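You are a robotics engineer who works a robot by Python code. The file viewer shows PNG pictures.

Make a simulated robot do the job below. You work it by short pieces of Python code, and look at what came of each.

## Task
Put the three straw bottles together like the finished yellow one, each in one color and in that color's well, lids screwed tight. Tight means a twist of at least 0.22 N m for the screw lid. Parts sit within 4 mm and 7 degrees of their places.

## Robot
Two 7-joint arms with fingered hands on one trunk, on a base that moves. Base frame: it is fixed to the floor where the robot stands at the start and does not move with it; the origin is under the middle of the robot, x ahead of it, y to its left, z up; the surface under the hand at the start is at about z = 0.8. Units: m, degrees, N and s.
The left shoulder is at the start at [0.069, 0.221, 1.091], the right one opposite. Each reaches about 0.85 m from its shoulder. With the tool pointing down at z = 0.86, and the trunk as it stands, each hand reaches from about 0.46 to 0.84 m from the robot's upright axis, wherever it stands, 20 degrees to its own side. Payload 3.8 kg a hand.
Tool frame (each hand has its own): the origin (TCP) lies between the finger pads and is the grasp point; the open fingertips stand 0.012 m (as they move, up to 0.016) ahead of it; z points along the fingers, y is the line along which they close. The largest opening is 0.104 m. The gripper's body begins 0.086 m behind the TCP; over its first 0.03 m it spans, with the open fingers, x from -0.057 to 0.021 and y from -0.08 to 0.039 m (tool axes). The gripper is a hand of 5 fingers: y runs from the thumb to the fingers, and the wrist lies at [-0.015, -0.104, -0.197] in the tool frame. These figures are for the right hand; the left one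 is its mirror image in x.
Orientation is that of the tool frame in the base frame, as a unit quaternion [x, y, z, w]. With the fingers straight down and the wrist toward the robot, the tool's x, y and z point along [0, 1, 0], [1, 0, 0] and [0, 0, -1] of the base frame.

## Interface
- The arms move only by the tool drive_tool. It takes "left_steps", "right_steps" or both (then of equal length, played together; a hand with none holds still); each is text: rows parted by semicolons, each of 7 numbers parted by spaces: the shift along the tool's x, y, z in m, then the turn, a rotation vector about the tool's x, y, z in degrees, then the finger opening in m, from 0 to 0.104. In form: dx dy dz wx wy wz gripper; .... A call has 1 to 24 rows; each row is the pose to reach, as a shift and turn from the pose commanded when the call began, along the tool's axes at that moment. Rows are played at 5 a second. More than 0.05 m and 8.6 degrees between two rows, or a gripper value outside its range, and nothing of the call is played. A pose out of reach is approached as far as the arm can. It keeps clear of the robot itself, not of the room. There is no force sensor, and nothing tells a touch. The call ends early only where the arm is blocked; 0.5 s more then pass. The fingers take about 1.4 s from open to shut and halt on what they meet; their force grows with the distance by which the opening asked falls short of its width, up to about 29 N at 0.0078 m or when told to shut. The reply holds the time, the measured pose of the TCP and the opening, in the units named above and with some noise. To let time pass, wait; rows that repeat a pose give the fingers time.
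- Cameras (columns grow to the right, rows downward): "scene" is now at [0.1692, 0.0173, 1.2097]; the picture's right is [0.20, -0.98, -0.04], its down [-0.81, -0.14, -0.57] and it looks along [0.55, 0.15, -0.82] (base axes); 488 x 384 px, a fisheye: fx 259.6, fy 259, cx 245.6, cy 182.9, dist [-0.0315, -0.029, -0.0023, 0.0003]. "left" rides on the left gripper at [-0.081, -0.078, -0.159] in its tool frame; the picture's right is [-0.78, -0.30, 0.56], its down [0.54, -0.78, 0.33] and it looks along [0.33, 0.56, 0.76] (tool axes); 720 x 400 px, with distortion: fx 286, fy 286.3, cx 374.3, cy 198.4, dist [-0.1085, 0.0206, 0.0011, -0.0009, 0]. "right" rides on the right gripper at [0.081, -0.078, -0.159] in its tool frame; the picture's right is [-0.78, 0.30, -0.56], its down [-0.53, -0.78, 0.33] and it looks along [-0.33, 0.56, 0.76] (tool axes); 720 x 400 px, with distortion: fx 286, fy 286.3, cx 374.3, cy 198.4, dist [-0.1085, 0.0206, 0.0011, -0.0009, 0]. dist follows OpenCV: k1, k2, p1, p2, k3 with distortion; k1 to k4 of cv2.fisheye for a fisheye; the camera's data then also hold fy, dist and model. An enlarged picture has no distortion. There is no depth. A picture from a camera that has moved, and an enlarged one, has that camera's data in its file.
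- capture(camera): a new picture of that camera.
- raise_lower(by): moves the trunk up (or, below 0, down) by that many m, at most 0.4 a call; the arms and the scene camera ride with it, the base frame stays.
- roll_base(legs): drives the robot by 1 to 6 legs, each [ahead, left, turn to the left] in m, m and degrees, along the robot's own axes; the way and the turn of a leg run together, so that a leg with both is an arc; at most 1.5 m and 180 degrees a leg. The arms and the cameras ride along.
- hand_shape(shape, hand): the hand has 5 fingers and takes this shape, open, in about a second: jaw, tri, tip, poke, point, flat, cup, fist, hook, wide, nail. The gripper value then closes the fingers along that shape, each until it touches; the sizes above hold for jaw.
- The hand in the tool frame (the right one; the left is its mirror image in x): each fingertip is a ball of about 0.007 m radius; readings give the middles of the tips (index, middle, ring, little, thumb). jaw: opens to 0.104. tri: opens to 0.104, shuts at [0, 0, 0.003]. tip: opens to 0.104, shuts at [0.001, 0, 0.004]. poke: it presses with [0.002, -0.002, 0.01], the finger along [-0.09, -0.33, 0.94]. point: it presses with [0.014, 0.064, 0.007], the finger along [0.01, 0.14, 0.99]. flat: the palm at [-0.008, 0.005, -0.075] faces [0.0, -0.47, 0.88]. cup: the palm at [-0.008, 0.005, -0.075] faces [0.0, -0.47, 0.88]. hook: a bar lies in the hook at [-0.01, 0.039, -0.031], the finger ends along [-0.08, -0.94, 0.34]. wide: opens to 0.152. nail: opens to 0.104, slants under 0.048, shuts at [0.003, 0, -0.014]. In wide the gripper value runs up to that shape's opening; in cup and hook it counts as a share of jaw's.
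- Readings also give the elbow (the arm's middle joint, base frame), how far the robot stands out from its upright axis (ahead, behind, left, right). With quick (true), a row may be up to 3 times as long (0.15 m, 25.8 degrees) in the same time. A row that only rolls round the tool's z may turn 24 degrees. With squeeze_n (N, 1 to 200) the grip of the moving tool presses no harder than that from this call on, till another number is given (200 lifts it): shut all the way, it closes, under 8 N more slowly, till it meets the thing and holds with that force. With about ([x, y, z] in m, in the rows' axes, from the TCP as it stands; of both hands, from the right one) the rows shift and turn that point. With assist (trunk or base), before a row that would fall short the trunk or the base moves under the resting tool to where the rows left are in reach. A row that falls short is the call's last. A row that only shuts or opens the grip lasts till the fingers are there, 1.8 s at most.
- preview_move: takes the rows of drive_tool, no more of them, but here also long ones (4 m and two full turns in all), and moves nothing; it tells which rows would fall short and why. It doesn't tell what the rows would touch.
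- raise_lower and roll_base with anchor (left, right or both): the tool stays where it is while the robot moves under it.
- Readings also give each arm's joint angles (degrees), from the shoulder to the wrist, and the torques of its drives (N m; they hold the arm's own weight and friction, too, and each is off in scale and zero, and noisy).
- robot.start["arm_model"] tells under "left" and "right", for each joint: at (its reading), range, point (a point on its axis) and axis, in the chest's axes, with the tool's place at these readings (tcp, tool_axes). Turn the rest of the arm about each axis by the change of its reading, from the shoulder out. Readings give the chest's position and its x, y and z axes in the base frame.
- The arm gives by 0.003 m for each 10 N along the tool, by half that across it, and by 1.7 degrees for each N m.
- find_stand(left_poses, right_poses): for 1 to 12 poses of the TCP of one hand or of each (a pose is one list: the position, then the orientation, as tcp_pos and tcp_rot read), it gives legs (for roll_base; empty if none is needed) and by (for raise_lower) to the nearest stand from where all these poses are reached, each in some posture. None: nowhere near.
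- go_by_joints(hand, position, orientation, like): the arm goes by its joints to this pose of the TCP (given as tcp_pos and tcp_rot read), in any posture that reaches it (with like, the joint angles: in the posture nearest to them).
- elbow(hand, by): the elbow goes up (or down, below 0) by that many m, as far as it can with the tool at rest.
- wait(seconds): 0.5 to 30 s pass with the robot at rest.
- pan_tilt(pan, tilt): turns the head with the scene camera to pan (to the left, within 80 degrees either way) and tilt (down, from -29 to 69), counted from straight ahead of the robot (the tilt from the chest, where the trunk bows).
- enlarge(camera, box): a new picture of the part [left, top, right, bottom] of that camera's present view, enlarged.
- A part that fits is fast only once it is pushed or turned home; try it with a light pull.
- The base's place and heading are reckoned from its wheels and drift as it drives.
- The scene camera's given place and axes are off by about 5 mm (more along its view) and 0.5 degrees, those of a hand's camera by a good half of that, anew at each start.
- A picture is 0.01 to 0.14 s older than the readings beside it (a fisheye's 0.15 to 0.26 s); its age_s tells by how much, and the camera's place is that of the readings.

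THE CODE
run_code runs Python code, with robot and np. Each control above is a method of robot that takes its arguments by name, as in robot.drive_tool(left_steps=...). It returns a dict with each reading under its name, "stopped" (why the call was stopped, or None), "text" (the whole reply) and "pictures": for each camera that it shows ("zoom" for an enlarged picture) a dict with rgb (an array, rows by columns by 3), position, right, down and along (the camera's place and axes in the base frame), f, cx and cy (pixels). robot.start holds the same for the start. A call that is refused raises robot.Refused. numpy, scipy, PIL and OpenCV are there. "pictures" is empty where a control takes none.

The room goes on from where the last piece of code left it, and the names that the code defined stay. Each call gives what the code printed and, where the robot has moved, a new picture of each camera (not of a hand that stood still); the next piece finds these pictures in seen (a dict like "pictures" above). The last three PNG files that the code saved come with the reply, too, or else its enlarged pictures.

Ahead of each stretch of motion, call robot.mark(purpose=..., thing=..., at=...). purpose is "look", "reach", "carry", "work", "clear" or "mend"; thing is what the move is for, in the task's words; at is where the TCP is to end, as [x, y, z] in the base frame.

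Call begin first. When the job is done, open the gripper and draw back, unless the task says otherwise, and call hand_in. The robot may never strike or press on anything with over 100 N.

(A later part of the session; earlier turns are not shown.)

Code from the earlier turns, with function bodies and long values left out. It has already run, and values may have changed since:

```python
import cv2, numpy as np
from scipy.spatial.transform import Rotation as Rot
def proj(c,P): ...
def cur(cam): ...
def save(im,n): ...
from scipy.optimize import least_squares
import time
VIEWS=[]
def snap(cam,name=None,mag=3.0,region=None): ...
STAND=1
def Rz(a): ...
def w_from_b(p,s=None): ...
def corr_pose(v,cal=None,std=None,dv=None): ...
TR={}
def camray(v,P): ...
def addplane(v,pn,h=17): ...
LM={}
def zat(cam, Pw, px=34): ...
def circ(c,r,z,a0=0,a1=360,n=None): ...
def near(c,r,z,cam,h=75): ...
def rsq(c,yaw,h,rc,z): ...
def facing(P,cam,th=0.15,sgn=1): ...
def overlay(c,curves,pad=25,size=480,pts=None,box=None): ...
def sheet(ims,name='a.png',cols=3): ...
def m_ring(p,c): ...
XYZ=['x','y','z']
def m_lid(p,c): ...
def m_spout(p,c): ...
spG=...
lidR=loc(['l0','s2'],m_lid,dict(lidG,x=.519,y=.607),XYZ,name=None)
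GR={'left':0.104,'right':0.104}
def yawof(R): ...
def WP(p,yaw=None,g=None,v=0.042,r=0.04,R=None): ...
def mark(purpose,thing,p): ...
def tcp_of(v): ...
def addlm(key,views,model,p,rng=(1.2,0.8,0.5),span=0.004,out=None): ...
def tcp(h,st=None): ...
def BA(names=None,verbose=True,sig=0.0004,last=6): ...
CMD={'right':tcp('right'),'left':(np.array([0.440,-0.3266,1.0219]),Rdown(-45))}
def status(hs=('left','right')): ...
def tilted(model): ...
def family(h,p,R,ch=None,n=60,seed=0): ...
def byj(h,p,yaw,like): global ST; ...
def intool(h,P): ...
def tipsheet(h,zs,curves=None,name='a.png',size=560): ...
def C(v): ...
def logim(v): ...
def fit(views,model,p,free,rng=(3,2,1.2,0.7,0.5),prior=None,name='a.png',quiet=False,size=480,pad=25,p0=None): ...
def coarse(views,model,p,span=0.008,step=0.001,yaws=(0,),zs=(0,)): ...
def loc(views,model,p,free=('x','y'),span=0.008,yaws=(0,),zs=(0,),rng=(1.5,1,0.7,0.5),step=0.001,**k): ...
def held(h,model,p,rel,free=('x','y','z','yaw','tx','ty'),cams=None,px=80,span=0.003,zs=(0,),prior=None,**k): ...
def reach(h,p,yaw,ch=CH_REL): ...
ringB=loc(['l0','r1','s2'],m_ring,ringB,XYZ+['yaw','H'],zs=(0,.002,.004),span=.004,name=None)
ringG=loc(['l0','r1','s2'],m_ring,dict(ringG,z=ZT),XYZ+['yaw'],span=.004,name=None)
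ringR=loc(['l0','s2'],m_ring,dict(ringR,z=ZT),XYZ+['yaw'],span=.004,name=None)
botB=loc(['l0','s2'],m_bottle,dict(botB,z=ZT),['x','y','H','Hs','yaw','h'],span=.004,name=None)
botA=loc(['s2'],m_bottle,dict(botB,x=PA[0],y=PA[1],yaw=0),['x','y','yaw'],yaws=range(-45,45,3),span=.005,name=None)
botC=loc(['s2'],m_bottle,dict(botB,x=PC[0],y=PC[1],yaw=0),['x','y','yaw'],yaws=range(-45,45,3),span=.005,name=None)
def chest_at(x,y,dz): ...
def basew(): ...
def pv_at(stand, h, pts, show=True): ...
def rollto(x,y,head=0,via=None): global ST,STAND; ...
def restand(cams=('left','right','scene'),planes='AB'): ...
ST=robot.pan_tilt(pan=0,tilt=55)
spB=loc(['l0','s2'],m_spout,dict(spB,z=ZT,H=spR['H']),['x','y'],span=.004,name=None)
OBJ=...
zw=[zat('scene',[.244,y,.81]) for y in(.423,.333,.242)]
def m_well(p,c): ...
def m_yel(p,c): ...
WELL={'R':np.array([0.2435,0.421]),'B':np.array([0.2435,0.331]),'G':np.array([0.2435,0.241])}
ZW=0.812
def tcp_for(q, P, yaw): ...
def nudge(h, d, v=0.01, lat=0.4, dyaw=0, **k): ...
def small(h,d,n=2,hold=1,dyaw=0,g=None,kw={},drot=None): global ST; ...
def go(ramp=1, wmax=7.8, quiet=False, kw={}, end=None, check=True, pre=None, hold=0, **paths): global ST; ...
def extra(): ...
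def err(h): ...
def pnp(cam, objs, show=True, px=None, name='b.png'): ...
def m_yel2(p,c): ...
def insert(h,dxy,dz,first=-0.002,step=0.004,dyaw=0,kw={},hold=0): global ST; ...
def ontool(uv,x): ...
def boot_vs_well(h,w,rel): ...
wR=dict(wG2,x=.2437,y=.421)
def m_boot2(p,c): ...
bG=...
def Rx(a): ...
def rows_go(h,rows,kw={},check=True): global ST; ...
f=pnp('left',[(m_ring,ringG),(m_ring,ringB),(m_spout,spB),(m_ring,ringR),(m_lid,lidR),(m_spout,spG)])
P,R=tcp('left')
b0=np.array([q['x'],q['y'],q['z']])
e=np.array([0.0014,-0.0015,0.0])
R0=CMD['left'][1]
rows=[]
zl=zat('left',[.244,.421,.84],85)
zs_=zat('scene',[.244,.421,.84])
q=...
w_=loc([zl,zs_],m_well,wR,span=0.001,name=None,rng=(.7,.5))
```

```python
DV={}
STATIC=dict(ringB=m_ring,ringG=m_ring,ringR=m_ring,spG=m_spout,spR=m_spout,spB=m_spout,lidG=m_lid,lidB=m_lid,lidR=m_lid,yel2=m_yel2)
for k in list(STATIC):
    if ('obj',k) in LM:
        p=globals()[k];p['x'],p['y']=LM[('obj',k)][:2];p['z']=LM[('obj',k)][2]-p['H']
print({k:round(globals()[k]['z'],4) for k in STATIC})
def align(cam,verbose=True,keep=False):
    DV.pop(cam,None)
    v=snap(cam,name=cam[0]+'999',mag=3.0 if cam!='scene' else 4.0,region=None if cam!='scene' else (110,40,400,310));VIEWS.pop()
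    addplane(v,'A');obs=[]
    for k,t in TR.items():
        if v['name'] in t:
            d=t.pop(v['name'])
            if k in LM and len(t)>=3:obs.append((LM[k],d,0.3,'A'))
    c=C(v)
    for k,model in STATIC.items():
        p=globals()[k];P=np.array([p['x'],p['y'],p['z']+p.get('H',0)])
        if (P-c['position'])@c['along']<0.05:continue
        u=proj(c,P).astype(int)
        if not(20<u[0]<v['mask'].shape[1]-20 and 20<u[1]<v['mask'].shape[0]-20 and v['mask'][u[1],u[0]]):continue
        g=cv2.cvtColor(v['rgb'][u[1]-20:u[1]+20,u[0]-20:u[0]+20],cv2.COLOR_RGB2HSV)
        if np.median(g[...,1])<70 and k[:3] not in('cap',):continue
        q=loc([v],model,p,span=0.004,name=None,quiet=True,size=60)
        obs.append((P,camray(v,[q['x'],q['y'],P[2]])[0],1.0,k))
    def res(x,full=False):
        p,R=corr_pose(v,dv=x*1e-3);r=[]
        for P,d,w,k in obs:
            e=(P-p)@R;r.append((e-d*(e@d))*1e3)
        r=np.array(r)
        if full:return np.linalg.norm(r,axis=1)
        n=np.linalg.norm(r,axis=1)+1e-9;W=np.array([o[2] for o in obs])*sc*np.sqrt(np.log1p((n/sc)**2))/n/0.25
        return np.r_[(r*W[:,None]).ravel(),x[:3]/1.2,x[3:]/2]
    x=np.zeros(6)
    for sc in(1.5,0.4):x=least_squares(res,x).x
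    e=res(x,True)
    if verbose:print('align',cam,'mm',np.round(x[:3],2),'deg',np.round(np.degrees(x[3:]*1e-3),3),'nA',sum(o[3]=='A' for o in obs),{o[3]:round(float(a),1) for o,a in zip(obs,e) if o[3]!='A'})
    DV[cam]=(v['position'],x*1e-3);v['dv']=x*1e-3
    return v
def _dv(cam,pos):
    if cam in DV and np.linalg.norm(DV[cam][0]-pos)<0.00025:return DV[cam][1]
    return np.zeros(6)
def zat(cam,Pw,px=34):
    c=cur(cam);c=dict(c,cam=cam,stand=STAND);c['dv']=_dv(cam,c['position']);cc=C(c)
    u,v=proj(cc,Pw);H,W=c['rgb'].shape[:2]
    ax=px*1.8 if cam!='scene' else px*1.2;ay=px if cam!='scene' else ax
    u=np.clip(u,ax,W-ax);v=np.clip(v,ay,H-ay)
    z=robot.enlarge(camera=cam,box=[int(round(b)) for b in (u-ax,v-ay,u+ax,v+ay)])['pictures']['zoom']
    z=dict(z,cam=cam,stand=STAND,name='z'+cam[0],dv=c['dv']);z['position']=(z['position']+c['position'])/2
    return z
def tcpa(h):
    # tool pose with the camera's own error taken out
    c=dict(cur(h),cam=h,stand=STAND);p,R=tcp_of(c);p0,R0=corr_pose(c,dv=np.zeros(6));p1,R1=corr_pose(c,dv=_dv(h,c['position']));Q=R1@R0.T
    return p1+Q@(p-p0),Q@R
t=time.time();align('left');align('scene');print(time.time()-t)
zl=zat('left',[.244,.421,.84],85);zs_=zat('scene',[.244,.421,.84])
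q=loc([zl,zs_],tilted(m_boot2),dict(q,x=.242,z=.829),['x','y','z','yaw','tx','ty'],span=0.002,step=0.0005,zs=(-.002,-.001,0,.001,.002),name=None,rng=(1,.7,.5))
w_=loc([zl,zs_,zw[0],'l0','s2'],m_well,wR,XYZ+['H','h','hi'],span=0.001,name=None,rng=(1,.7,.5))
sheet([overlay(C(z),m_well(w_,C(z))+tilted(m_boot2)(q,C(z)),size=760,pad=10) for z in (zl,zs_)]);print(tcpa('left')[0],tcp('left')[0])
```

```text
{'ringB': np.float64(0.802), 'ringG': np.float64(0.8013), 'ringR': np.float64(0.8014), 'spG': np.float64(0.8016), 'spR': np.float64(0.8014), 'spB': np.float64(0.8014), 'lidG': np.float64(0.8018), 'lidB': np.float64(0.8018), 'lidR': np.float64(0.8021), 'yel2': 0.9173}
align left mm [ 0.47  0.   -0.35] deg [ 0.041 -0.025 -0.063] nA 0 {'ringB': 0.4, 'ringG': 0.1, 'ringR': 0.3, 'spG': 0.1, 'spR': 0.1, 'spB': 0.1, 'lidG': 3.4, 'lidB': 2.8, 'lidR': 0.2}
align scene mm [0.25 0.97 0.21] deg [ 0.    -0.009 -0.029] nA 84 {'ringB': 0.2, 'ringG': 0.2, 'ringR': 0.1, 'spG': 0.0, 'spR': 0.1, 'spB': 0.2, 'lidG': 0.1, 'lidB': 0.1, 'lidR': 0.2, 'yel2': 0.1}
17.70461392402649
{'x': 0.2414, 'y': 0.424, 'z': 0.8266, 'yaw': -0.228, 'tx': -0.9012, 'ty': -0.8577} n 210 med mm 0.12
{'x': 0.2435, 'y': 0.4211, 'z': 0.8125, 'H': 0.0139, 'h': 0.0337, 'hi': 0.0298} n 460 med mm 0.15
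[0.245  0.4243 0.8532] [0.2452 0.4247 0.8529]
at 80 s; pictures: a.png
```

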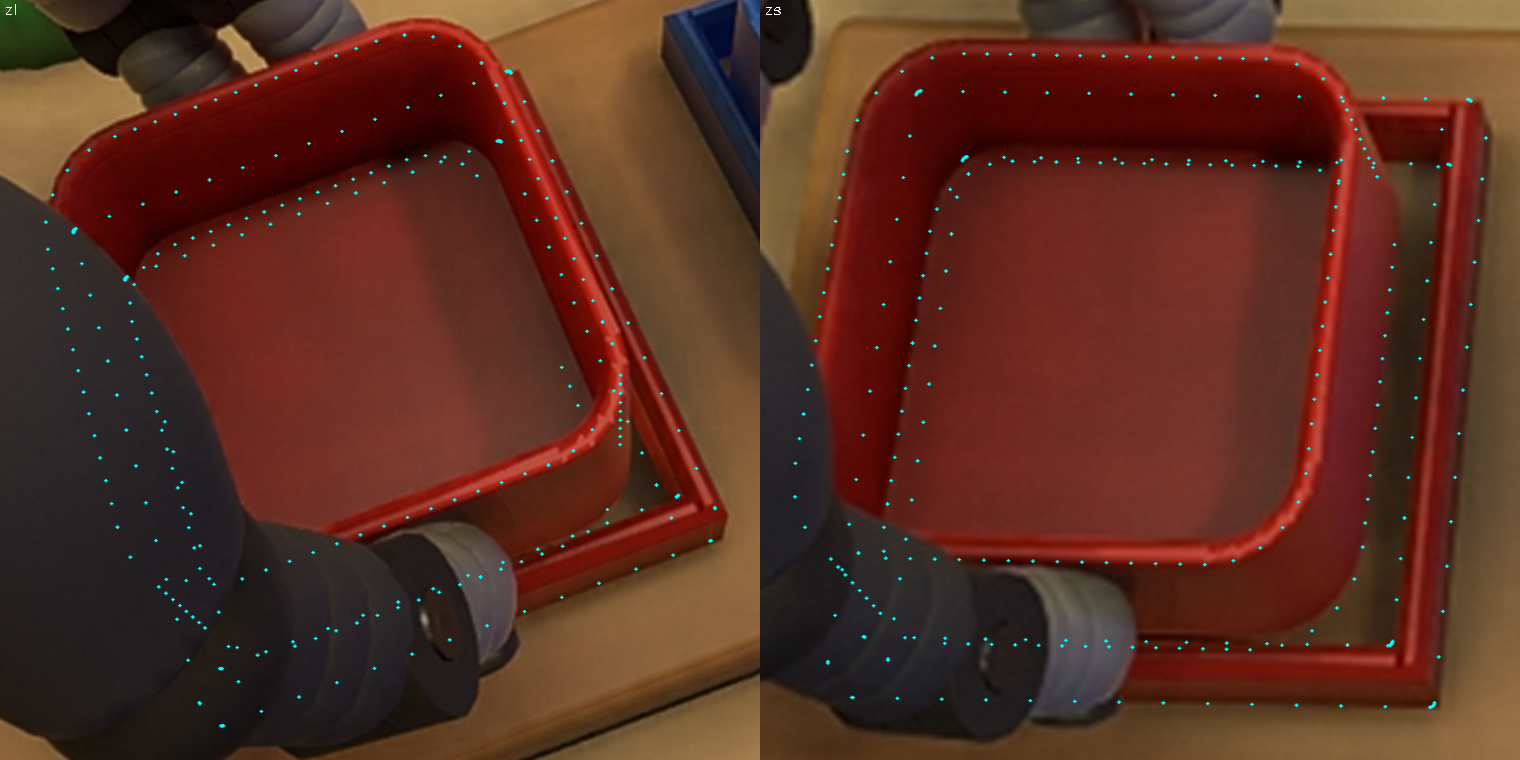

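```python
def m_boot3(p,c):
    m=m_boot2(p,c);return [m[0]]+m[2:]
q=fit([zl,zs_],tilted(m_boot3),dict(q,x=.2432,y=.4236,z=.827),['x','y','z','yaw','tx','ty'],name=None,rng=(1,.7,.5))
sheet([overlay(C(z),tilted(m_boot3)(q,C(z)),size=760,pad=10) for z in (zl,zs_)])
```

```text
{'x': 0.2431, 'y': 0.4239, 'z': 0.8267, 'yaw': -0.5261, 'tx': -1.3309, 'ty': -0.3413} n 170 med mm 0.11
at 80 s; pictures: a.png
```

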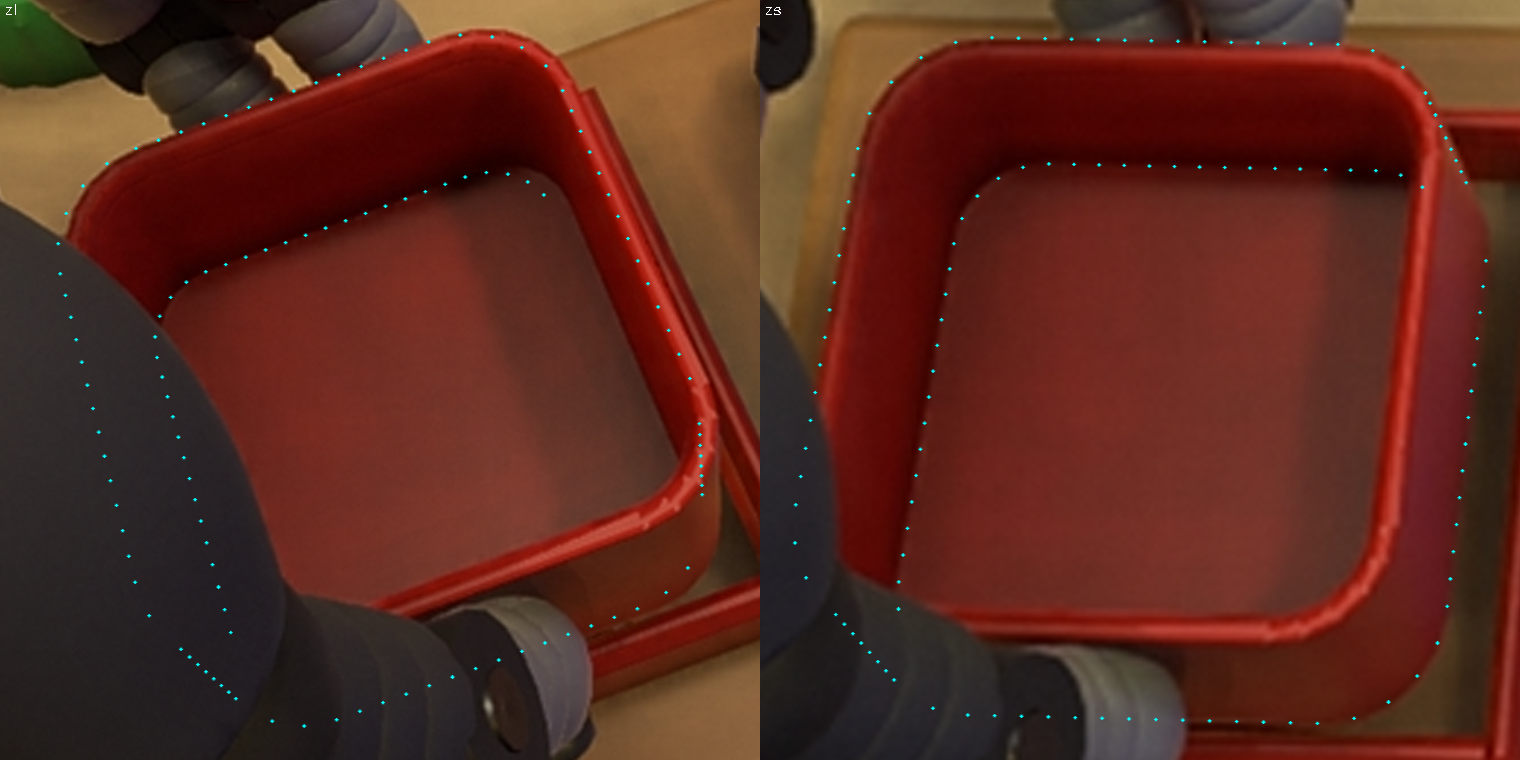

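```python
small('left',[0.0004,-0.0022,0.0],n=2,hold=0,dyaw=0.3)
def boot_scene(q,dz=0):
    align('scene',False)
    zs_=zat('scene',[q['x'],q['y'],q['z']+.015]);zl=zat('left',[q['x'],q['y'],q['z']+.015],85)
    q=loc([zs_],tilted(m_boot3),q,['x','y','yaw','tx','ty'],span=0.002,step=0.0005,name=None,rng=(1,.7,.5),prior=dict(tx=1,ty=1))
    sheet([overlay(C(z),tilted(m_boot3)(q,C(z)),size=600,pad=20) for z in (zl,zs_)]);return q
q=boot_scene(dict(q,y=.4213,z=.8285))
```

```text
NOTE ['left turn: [310.0, -120.0]']
t 81.0 read [0.2463 0.4223 0.8522]
left p [0.2448 0.4213 0.8533] yaw -0.23 tilt [-25.9    0.01] err mm [ 0.1 -1.9 -0.8] deg [ 0.1   0.04 -0.24] w 0.0525 
   q [-1.2, 66.6, -57.9, 130.0, -10.7, -37.0, 97.9] elb [-0.004  0.781  1.162] tq [6.04, 5.96, 3.75, 5.68, -0.35, 0.38, -0.21]
{'x': 0.2424, 'y': 0.4217, 'yaw': -0.7385, 'tx': -1.1727, 'ty': -0.4} n 106 med mm 0.11
at 81 s; pictures: scene, a.png
```

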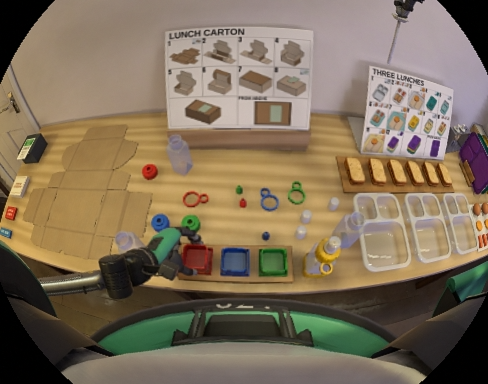

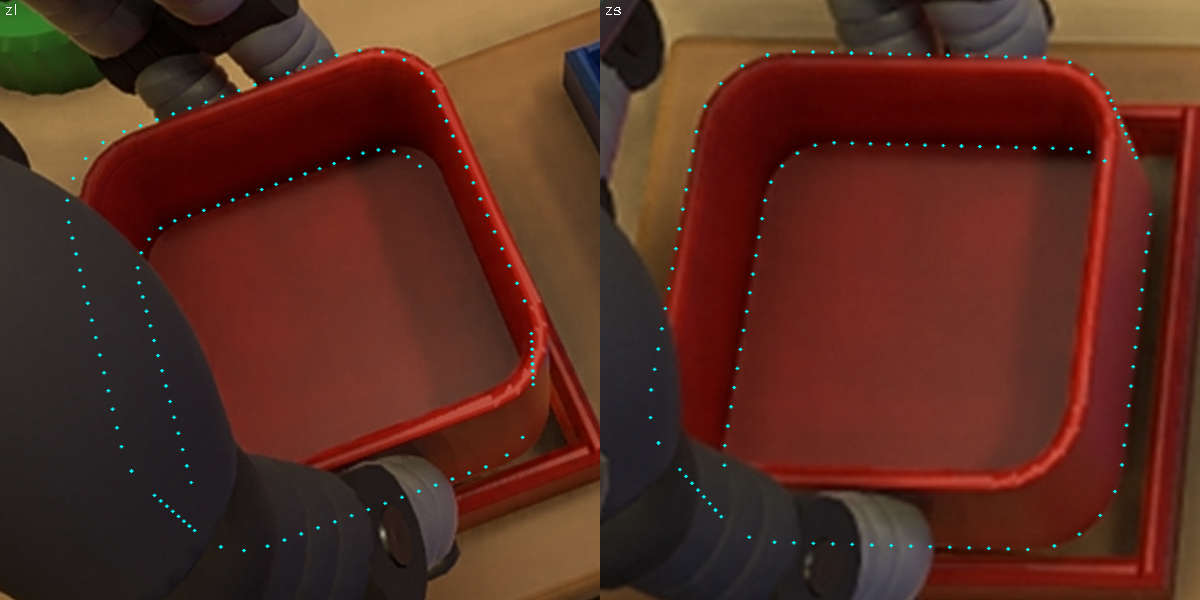

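```python
insert('left',[0.0009,-0.0002],-0.0105,first=-0.001,step=0.0032,dyaw=0.4)
q=boot_scene(dict(q,x=.2435,y=.4211,z=.818))
```

```text
NOTE ['left turn: [310.0, -130.0]']
t 82.0 read [0.2473 0.4224 0.8423]
left p [0.2459 0.4228 0.8421] yaw 0.21 tilt [-25.93  -0.27] err mm [ 0.3 -0.2 -1.5] deg [ 0.07 -0.04 -0.19] w 0.0525 
   q [-1.9, 65.2, -57.8, 128.0, -12.2, -36.3, 98.4] elb [-0.004  0.777  1.158] tq [4.39, 6.7, 3.46, 5.57, -0.43, 0.52, -0.05]
{'x': 0.2437, 'y': 0.4218, 'yaw': 0.0463, 'tx': -0.9771, 'ty': -0.3704} n 101 med mm 0.11
at 82 s; pictures: scene, left, a.png
```

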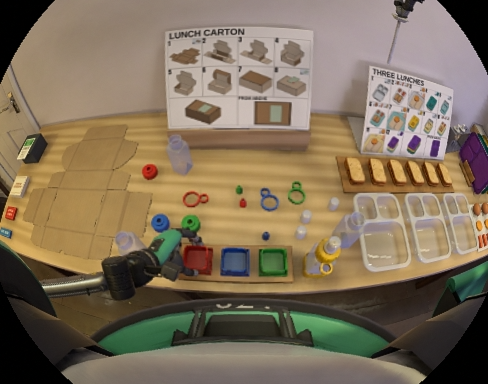

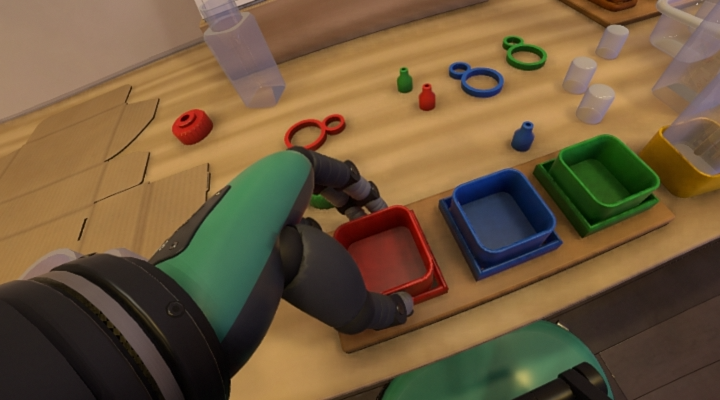

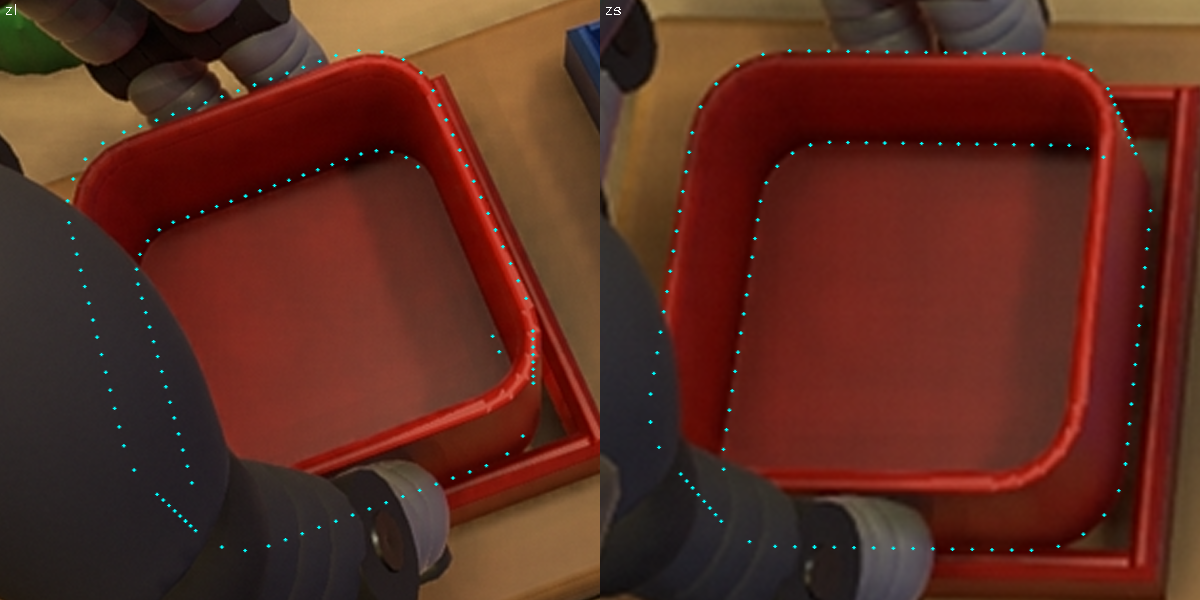

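```python
p,R=CMD['left']
mark('clear','red boot',[0.365,0.555,1.0])
go(pre={'left':0.078},left=[WP(p+[0,0.008,0.04],R=R,v=0.025,r=0.02),WP([0.29,0.44,0.97],0,r=0.04),WP([0.365,0.555,1.0],0,0.07)])
ERR={h:tcp(h)[0]-CMD[h][0] for h in CMD}
def sync():
    for h in('left','right'):
        p,R=tcp(h);p=(p+w_from_b(ST[h+'_tcp_pos']))/2;CMD[h]=(p,R)
mark('reach','bottle',[0.245,0.578,1.0])
rollto(-0.14,0.33)
vs=restand();status();print(ST['right_fingertips'])
save(cv2.resize(vs[2]['rgb'][400:1400,600:1900],None,fx=1,fy=1,interpolation=cv2.INTER_AREA),'scene.png')
```

```text
NOTE ['left turn: [220.0, -110.0]']
t 85.3 10 rows
left p [0.3653 0.5586 0.9987] yaw -0.17 tilt [-0.05 -0.05] err mm [ 0.3  3.6 -1.3] deg [-0.05 -0.05 -0.17] w 0.0711 
   q [22.9, 78.6, -41.8, 134.9, 36.9, -62.3, 60.3] elb [0.036 0.807 1.241] tq [10.12, 7.09, 6.66, 2.5, -0.45, 0.35, -0.01]
87.2 None [-0.1394, 0.3314, 1.6]
l16 [0, 0]
r17 [74, 7]
s18 [84, 76]
left t mm [-1.2  -0.35 -3.67] r deg [-0.243  0.242 -0.128]
right t mm [ 0.23 -0.48 -0.08] r deg [ 0.32  -0.04   0.105]
scene t mm [ 2.56 -0.93  3.61] r deg [0.231 0.081 0.236]
stands {1: [0.96, 8.61, -0.1], 2: [-1.17, -5.65, -0.25], 3: [-1.68, -5.42, -0.14]} tips [-0.1 -0.6  0.  -0.1 -0.1  0.   0.2 -0.2  0.   0.1 -0.   0. ]
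s15 162 med mrad 0.10 [0.61 0.13 0.46] [-0.029 -0.01   0.005]
r17 81 med mrad 0.08 [ 0.06 -0.5   0.48] [ 0.046  0.017 -0.009]
s18 160 med mrad 0.12 [ 0.05  0.16 -0.97] [0.037 0.05  0.024]
obj outliers [('bootB', 's12', np.float64(0.6))]
base (array([-0.1403,  0.3263]), np.float64(1.4592102844146506))
left p [0.2437 0.5793 0.9995] yaw -0.10 tilt [-0.07 -0.21] err mm [-0.2 -0.5  0.3] deg [0. 0. 0.] w 0.0713 
   q [22.8, 78.6, -41.8, 135.0, 36.6, -62.3, 60.5] elb [-0.087  0.832  1.239] tq [9.67, 7.84, 6.99, 2.5, -0.49, 0.38, -0.15]
right p [0.3876 0.045  1.3404] yaw 0.73 tilt [-0.1   0.15] err mm [-0.4 -0.4 -0.5] deg [0. 0. 0.] w 0.0002 
   q [97.5, 56.0, -58.3, 92.2, -106.6, 96.3, -149.0] elb [ 0.066 -0.119  1.339] tq [15.55, 0.21, 5.1, -1.51, -0.25, -0.71, 0.15]
[[0.0069, -0.0025, 0.0016], [-0.0101, 0.0076, 0.0051], [-0.0246, -0.004, -0.0652], [-0.0371, -0.0063, -0.0701], [-0.0005, -0.0081, 0.0032]]
at 87 s; pictures: scene, right, left, scene.png
```

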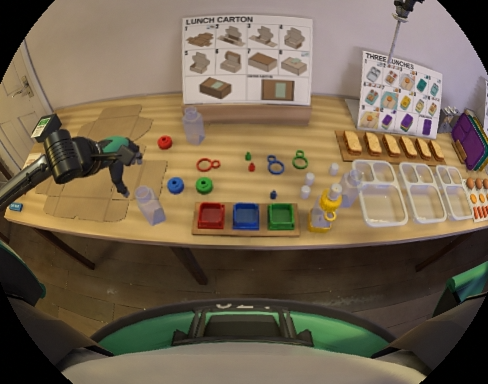

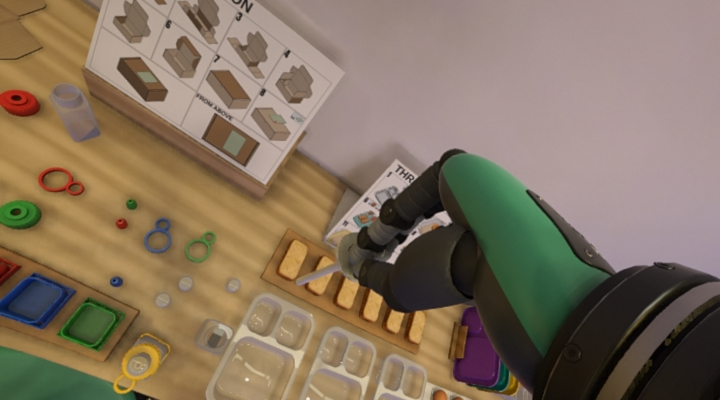

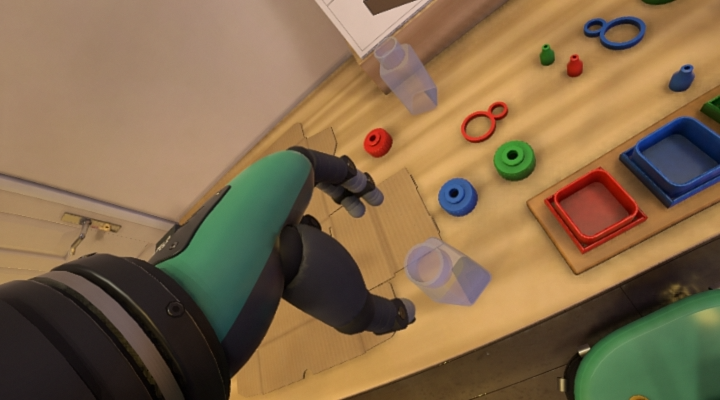

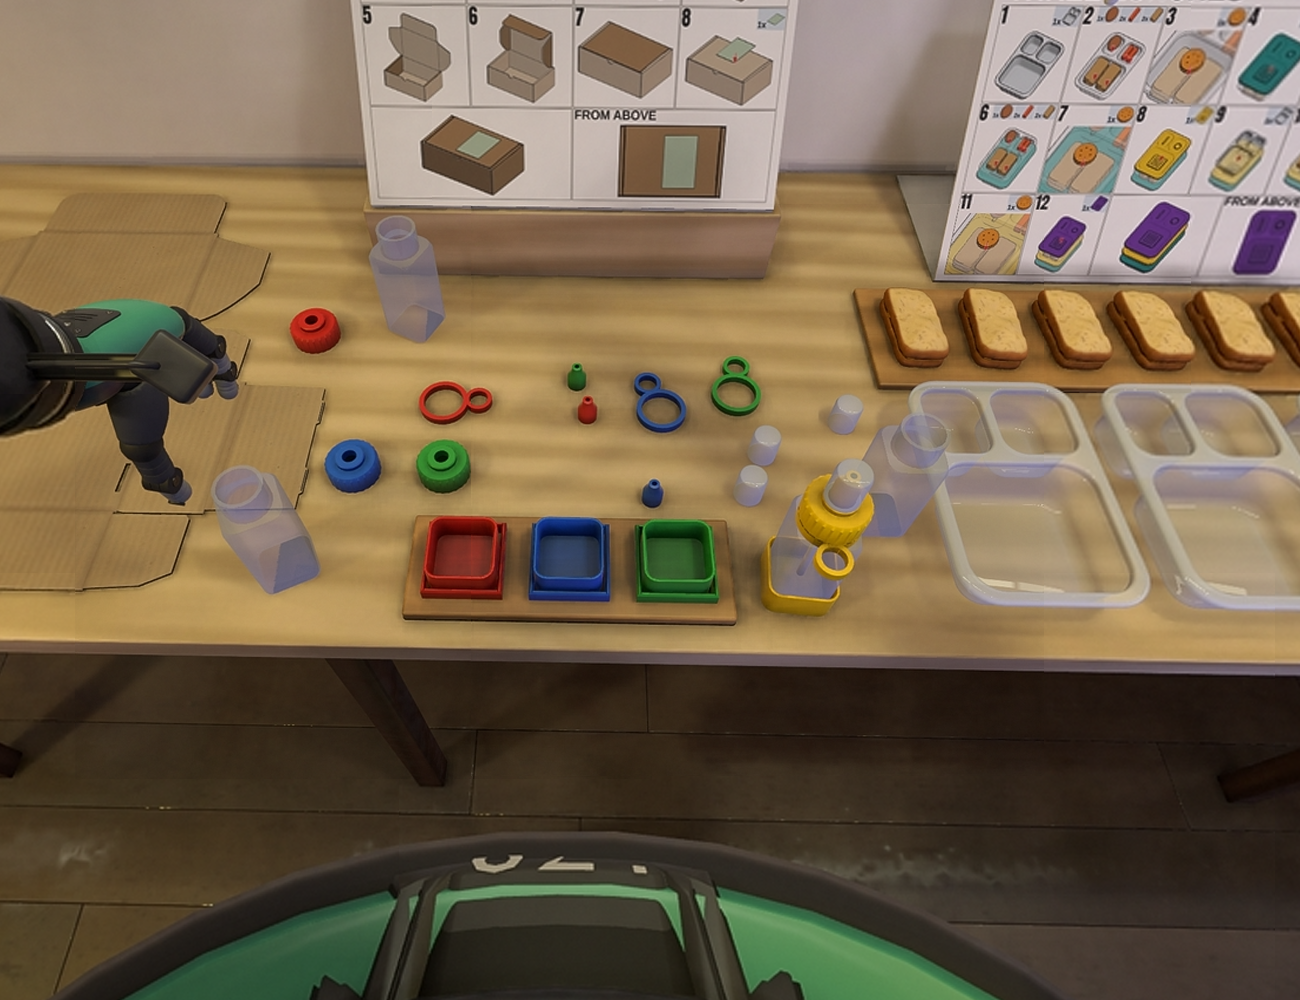

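```python
for k,vv in dict(ringB='l16 r17 s18',ringG='r17 s18',ringR='l16 r17 s18',spG='l16 r17 s18',spR='l16 r17 s18',spB='l16 r17 s18',lidG='l16 r17 s18',lidB='l16 s18',lidR='l16 r17 s18').items():
    addlm(k,vv.split(),OBJ[k],globals()[k])
BA(last=3)
def upd():
    for k in list(STATIC):
        if ('obj',k) in LM:
            p=globals()[k];p['x'],p['y']=LM[('obj',k)][:2];p['z']=LM[('obj',k)][2]-p['H']
upd()
for cam,v in zip(('left','right','scene'),vs):DV[cam]=(v['position'],v['dv'])
def m_bottle(p,c):
    xy=np.array([p['x'],p['y']]);zt=p['z']+p['H']
    o=rsq(xy,p['yaw'],p['h'],p['rc'],p['z']);d=o[:,:2]-c['position'][:2];a=np.arctan2(d[:,1],d[:,0]);a=np.angle(np.exp(1j*(a-a[0])))
    ver=[np.c_[np.full(20,o[j,0]),np.full(20,o[j,1]),np.linspace(p['z']+p.get('z0',.006),p['z']+p['Hs']-.008,20)] for j in(a.argmin(),a.argmax())]
    cs=[circ(xy,p['ro'],zt),circ(xy,p['ri'],zt),near(xy,p['ro'],p['z']+p['Hs'],c,70),rsq(xy,p['yaw'],p['hs'],p['rc']-.001,p['z']+p['Hs'])]+ver
    if p.get('z0',0)<0.01:cs.append(facing(rsq(xy,p['yaw'],p['hb'],p['rc']-.001,p['z']),c,0.3))
    return cs
ZT=0.8014
botC=dict(botC,z=ZT,h=.025,hs=.0235,hb=.0238,rc=.009)
botC=loc([zat('left',[botC['x'],botC['y'],.87],60),zat('scene',[botC['x'],botC['y'],.87]),'s2','s15'],m_bottle,botC,['x','y','yaw','H','Hs','ro','ri','h','hs','hb','rc'],span=.003,name=None)
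botB=loc([zat('left',[botB['x'],botB['y'],.87],50),zat('scene',[botB['x'],botB['y'],.87]),'r17','l0'],m_bottle,dict(botC,x=botB['x'],y=botB['y'],yaw=botB['yaw']),['x','y','yaw'],span=.003,name=None)
botA=loc([zat('right',[botA['x'],botA['y'],.87],40),zat('scene',[botA['x'],botA['y'],.87]),'s2','s15'],m_bottle,dict(botC,x=botA['x'],y=botA['y'],yaw=botA['yaw']),['x','y','yaw'],span=.003,name=None)
sheet(botC['_ims'][:3]+botB['_ims'][:1]+botA['_ims'][:2],'a.png')
BOOT={};ims=[]
def m_boot4(p,c):
    m=m_boot2(p,c);return [m[0],m[3]]
for k in 'RBG':
    P=[*WELL[k],.83];vv=[zat('scene',P),zat('right',P,40)]+([zat('left',P,45)] if k!='G' else [])
    BOOT[k]=loc(vv,m_boot4,dict(bG,x=P[0],y=P[1],z=ZW,yaw=0),['x','y','z','yaw'],span=.003,name=None,size=360);ims+=BOOT[k]['_ims']
sheet(ims,'b.png')
```

```text
ringB l16 -0.48 -0.73; ringB r17 -0.33 -0.19; ringB s18 -0.06 0.12; 
ringG r17 -0.45 -0.13; ringG s18 0.17 -0.31; 
ringR l16 -0.19 -0.48; ringR r17 -0.01 -0.15; ringR s18 0.46 -0.21; 
spG l16 -0.28 -0.63; spG r17 -0.26 -0.05; spG s18 0.51 -0.23; 
spR l16 -0.23 -0.76; spR r17 -0.05 0.04; spR s18 0.80 -0.11; 
spB l16 -0.46 -0.84; spB r17 -0.09 0.21; spB s18 0.58 -0.23; 
lidG l16 -0.41 -0.46; lidG r17 0.02 -0.11; lidG s18 -0.02 -0.13; 
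lidB l16 -0.38 -0.25; lidB s18 0.41 0.22; 
lidR l16 0.23 -0.19; lidR r17 0.14 -0.39; lidR s18 0.23 -0.31; 
left t mm [-1.2  -0.48 -3.55] r deg [-0.265  0.25  -0.131]
right t mm [ 0.3  -0.46  0.07] r deg [ 0.319 -0.059  0.095]
scene t mm [ 2.69 -0.89  3.64] r deg [0.224 0.071 0.233]
stands {1: [1.07, 8.61, -0.1], 2: [-1.11, -5.73, -0.25], 3: [-1.38, -5.65, -0.12]} tips [-0.1 -0.6  0.  -0.1 -0.1  0.   0.2 -0.1  0.   0.1  0.   0. ]
l16 8 med mrad 0.11 [-0.03 -0.11  0.42] [-0.001 -0.003 -0.001]
r17 89 med mrad 0.09 [ 0.04 -0.4   0.49] [ 0.049  0.014 -0.01 ]
s18 169 med mrad 0.12 [ 0.11  0.36 -1.14] [0.038 0.048 0.022]
obj outliers [('bootB', 's12', np.float64(0.6))]
{'x': 0.2452, 'y': 0.5775, 'yaw': 26.7522, 'H': 0.1288, 'Hs': 0.1049, 'ro': 0.0188, 'ri': 0.0157, 'h': 0.025, 'hs': 0.0235, 'hb': 0.0232, 'rc': 0.0093} n 1022 med mm 0.11
{'x': 0.5358, 'y': 0.5019, 'yaw': 63.5323} n 1095 med mm 0.10
{'x': 0.3054, 'y': 0.0546, 'yaw': 0.037} n 1014 med mm 0.10
{'x': 0.2414, 'y': 0.4209, 'z': 0.8123, 'yaw': -0.0519} n 125 med mm 0.09
{'x': 0.2445, 'y': 0.3317, 'z': 0.8127, 'yaw': -0.1133} n 157 med mm 0.10
{'x': 0.2421, 'y': 0.2416, 'z': 0.8118, 'yaw': 0.5346} n 103 med mm 0.10
at 87 s; pictures: a.png, b.png
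```

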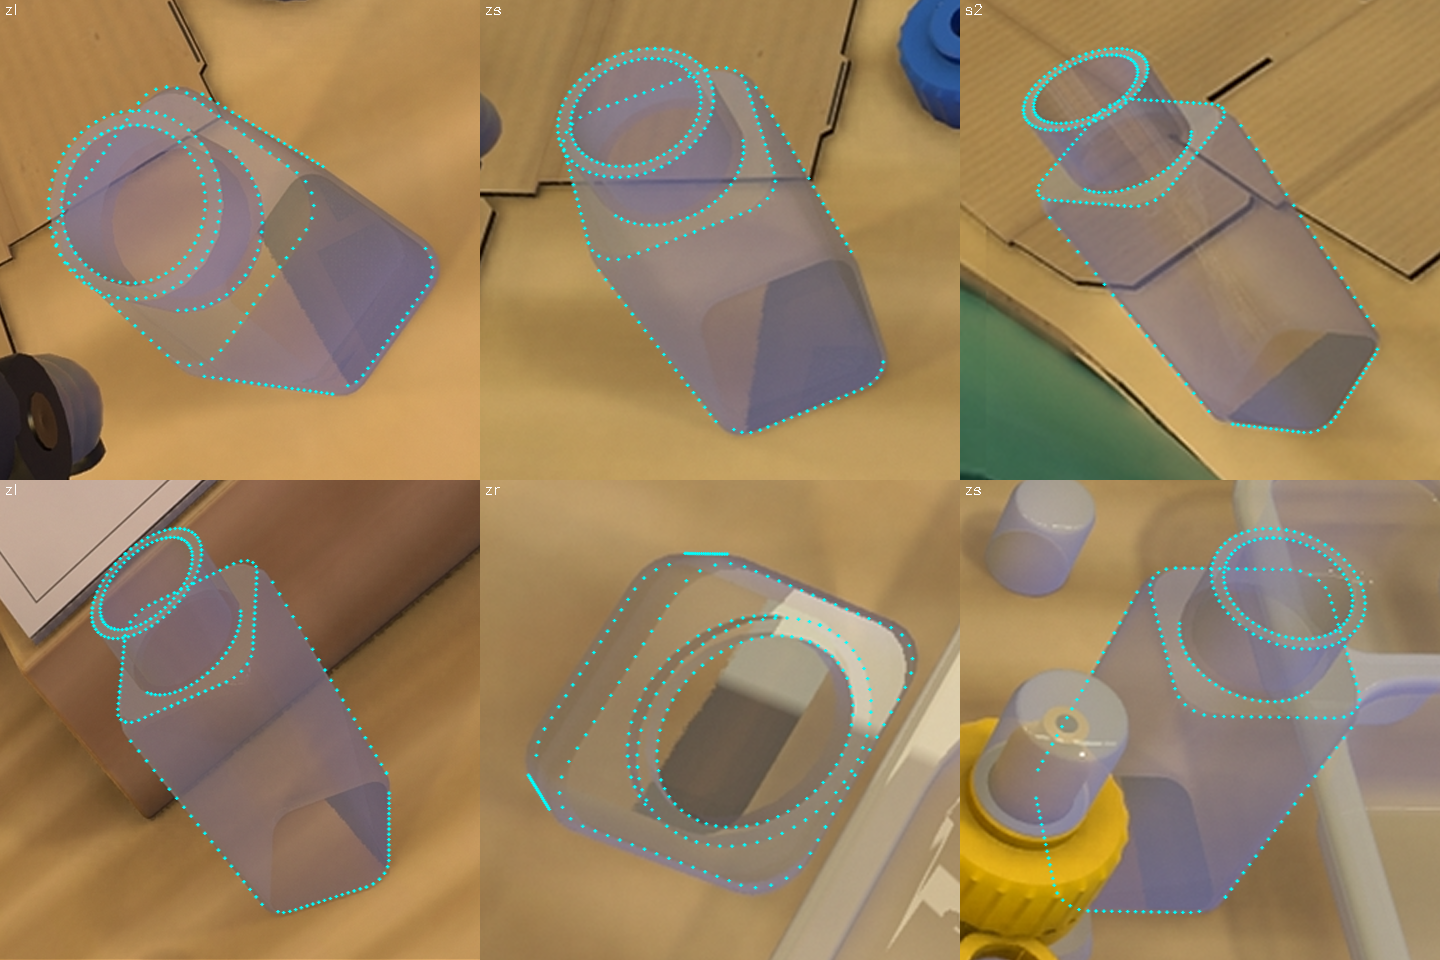

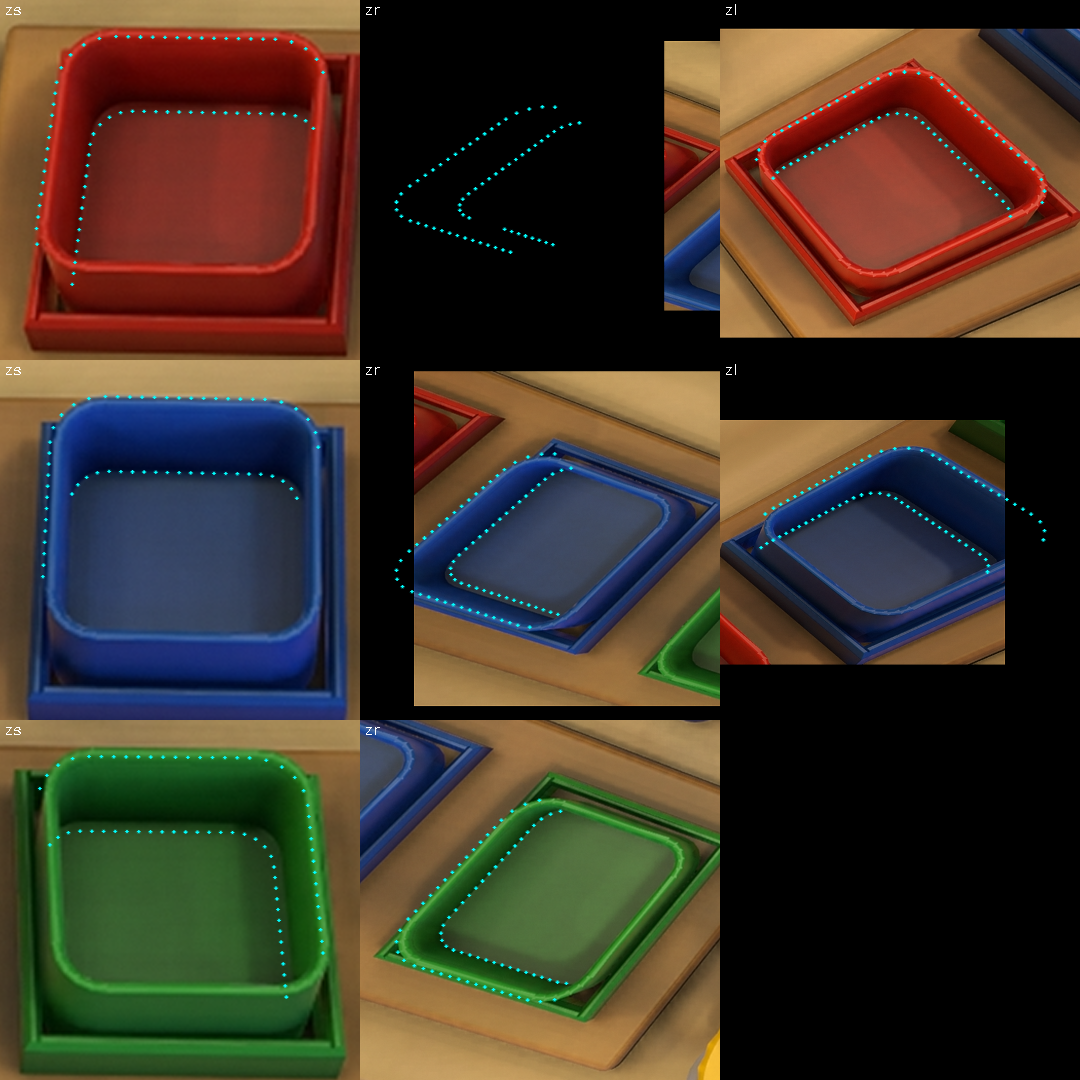

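```python
def pos(h):
    # best guess of the tool's place: aligned camera if there is one, else mean of camera and reading
    c=cur(h)
    if _dv(h,c['position']).any():return tcpa(h)[0]
    return (tcp(h)[0]+w_from_b(ST[h+'_tcp_pos']))/2
pc=np.array([botC['x'],botC['y']]);zg=ZT+0.129-0.012
mark('reach','bottle',[*pc,zg])
go(left=[WP([*pc,0.95],0,0.062,v=0.025,r=0.01),WP([*pc,zg],0,v=0.014)])
q=loc([zat('left',[*pc,.89],90)],m_bottle,botC,span=.004,name='a.png');print(intool('left',[q['x'],q['y'],ZT+.129]),pos('left'))
```

```text
NOTE ['left turn: [220.0, -70.0]']
t 88.8 6 rows
left p [0.2443 0.578  0.9184] yaw -0.05 tilt [-0.09 -0.21] err mm [-1.   0.4 -0. ] deg [-0.09 -0.21 -0.05] w 0.0628 
   q [16.6, 71.0, -47.2, 126.6, 23.4, -56.6, 62.3] elb [-0.086  0.818  1.198] tq [10.62, 7.47, 6.19, 3.44, -0.49, 0.23, -0.06]
{'x': 0.2423, 'y': 0.5781} n 239 med mm 0.10
[ 0.0001 -0.0019 -0.012 ] [0.2451 0.5783 0.9179]
at 89 s; pictures: scene, left, a.png
```

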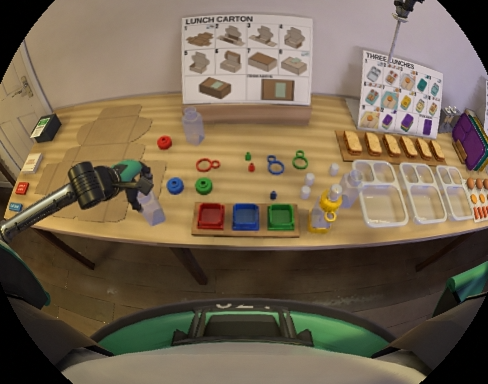

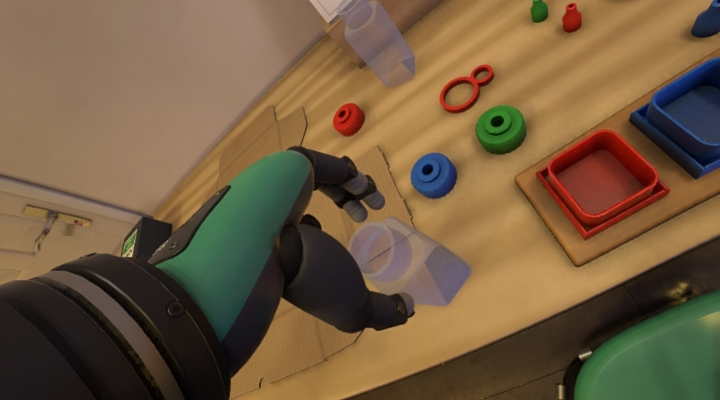

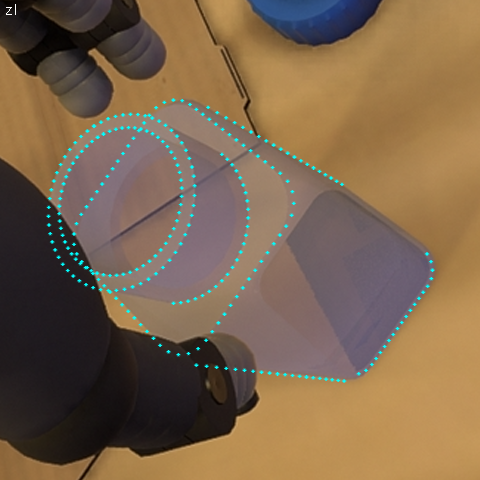

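```python
p,R=CMD['left']
go(left=[WP(p+[-0.002,0,0],0,0.05)],end=0.024)
print(ST['left_fingertips'])
yp=-botC['yaw'];ZB=ZW+0.003;t_=np.array([*WELL['B'],ZB+0.117])
mark('carry','bottle',t_)
p,R=CMD['left']
go(left=[WP(p+[0,0,0.07],0,v=0.025,r=0.03),WP([0.26,0.45,0.995],yp*0.55,r=0.05),WP(t_+[0,0,0.058],yp,v=0.03,r=0.015),WP(t_+[0,0,0.036],yp,v=0.01)])
print(ST['left_fingertips'])
align('left');align('scene')
def held(h,model,p,rel,free=('x','y','z','yaw','tx','ty'),cams=None,px=80,span=0.003,zs=(0,),prior=None,**k):
    P,R=tcpa(h);o=P+R@np.array(rel);q=dict(p,x=o[0],y=o[1],z=o[2],tx=p.get('tx',0),ty=p.get('ty',0))
    vs=[zat(c,o+[0,0,p.get('H',0)*.6],px if c==h else 34) for c in (cams or (h,'scene'))]
    q=loc(vs,tilted(model),q,free,span=span,zs=zs,size=620,prior=prior or dict(z=0.001,tx=2,ty=2),step=0.0005,**k)
    q['rel']=R.T@(np.array([q['x'],q['y'],q['z']])-P);q['Rrel']=R.T@Rot.from_rotvec(np.radians([q['tx'],q['ty'],0])).as_matrix()@Rz(np.radians(q.get('yaw',0)))
    print('rel',q['rel'],'axis in tool',q['Rrel'][:,2],'dyaw %.2f'%(q.get('yaw',0)-yawof(R)));return q
hb=held('left',m_bottle,dict(botC,yaw=0),[0,0,0.117],px=90,rng=(3,2,1.2,.7,.5),prior=dict(z=.001,tx=3,ty=3))
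```

```text
NOTE ['left turn: [220.0, -70.0]']
t 90.2 2 rows
left p [0.2423 0.5772 0.9185] yaw -0.04 tilt [-0.09 -0.13] err mm [-0.9 -0.4  0.1] deg [-0.09 -0.13 -0.04] w 0.0265 
   q [16.2, 71.4, -47.2, 127.0, 22.9, -56.5, 62.8] elb [-0.088  0.819  1.197] tq [9.78, 8.21, 6.41, 3.39, -0.46, 0.48, -0.04]
[[-0.0092, 0.0188, 0.0045], [0.0084, 0.0203, 0.0039], [0.0247, -0.007, -0.0608], [0.0357, -0.008, -0.0654], [0.0, -0.0224, 0.0029]]
  NOTE ['left turn: [220.0, -60.0]']
t 93.3 13 rows
left p [0.2447 0.3311 0.9662] yaw -26.78 tilt [-0.2   0.15] err mm [ 1.2  0.1 -1.8] deg [-0.2   0.15 -0.03] w 0.0268 
   q [36.8, 33.2, -62.5, 121.4, 23.4, -76.8, 43.2] elb [0.029 0.691 1.101] tq [13.86, 0.17, 5.55, 5.46, -0.43, 0.65, 0.0]
[[-0.0094, 0.0179, 0.0045], [0.0087, 0.0197, 0.0044], [0.025, -0.0044, -0.0649], [0.0371, -0.0054, -0.0714], [-0.0006, -0.0241, 0.0026]]
align left mm [-1.21 -1.09  0.72] deg [0.046 0.008 0.001] nA 82 {'ringB': 0.1, 'ringG': 0.2, 'spB': 0.1, 'lidB': 0.1, 'lidR': 7.5, 'yel2': 0.3}
align scene mm [ 0.2  -0.74  2.33] deg [0.02  0.038 0.018] nA 81 {'ringB': 0.2, 'ringG': 0.2, 'spG': 6.2, 'spR': 2.1, 'lidG': 0.1, 'lidB': 0.2, 'lidR': 0.2, 'yel2': 0.2}
{'x': 0.2445, 'y': 0.3345, 'z': 0.8499, 'yaw': 3.2878, 'tx': 0.7862, 'ty': 0.3653} n 387 med mm 0.11
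rel [ 0.003  -0.0034  0.1168] axis in tool [-0.014   0.0117 -0.9998] dyaw 30.10
at 93 s; pictures: scene, left, a.png
```

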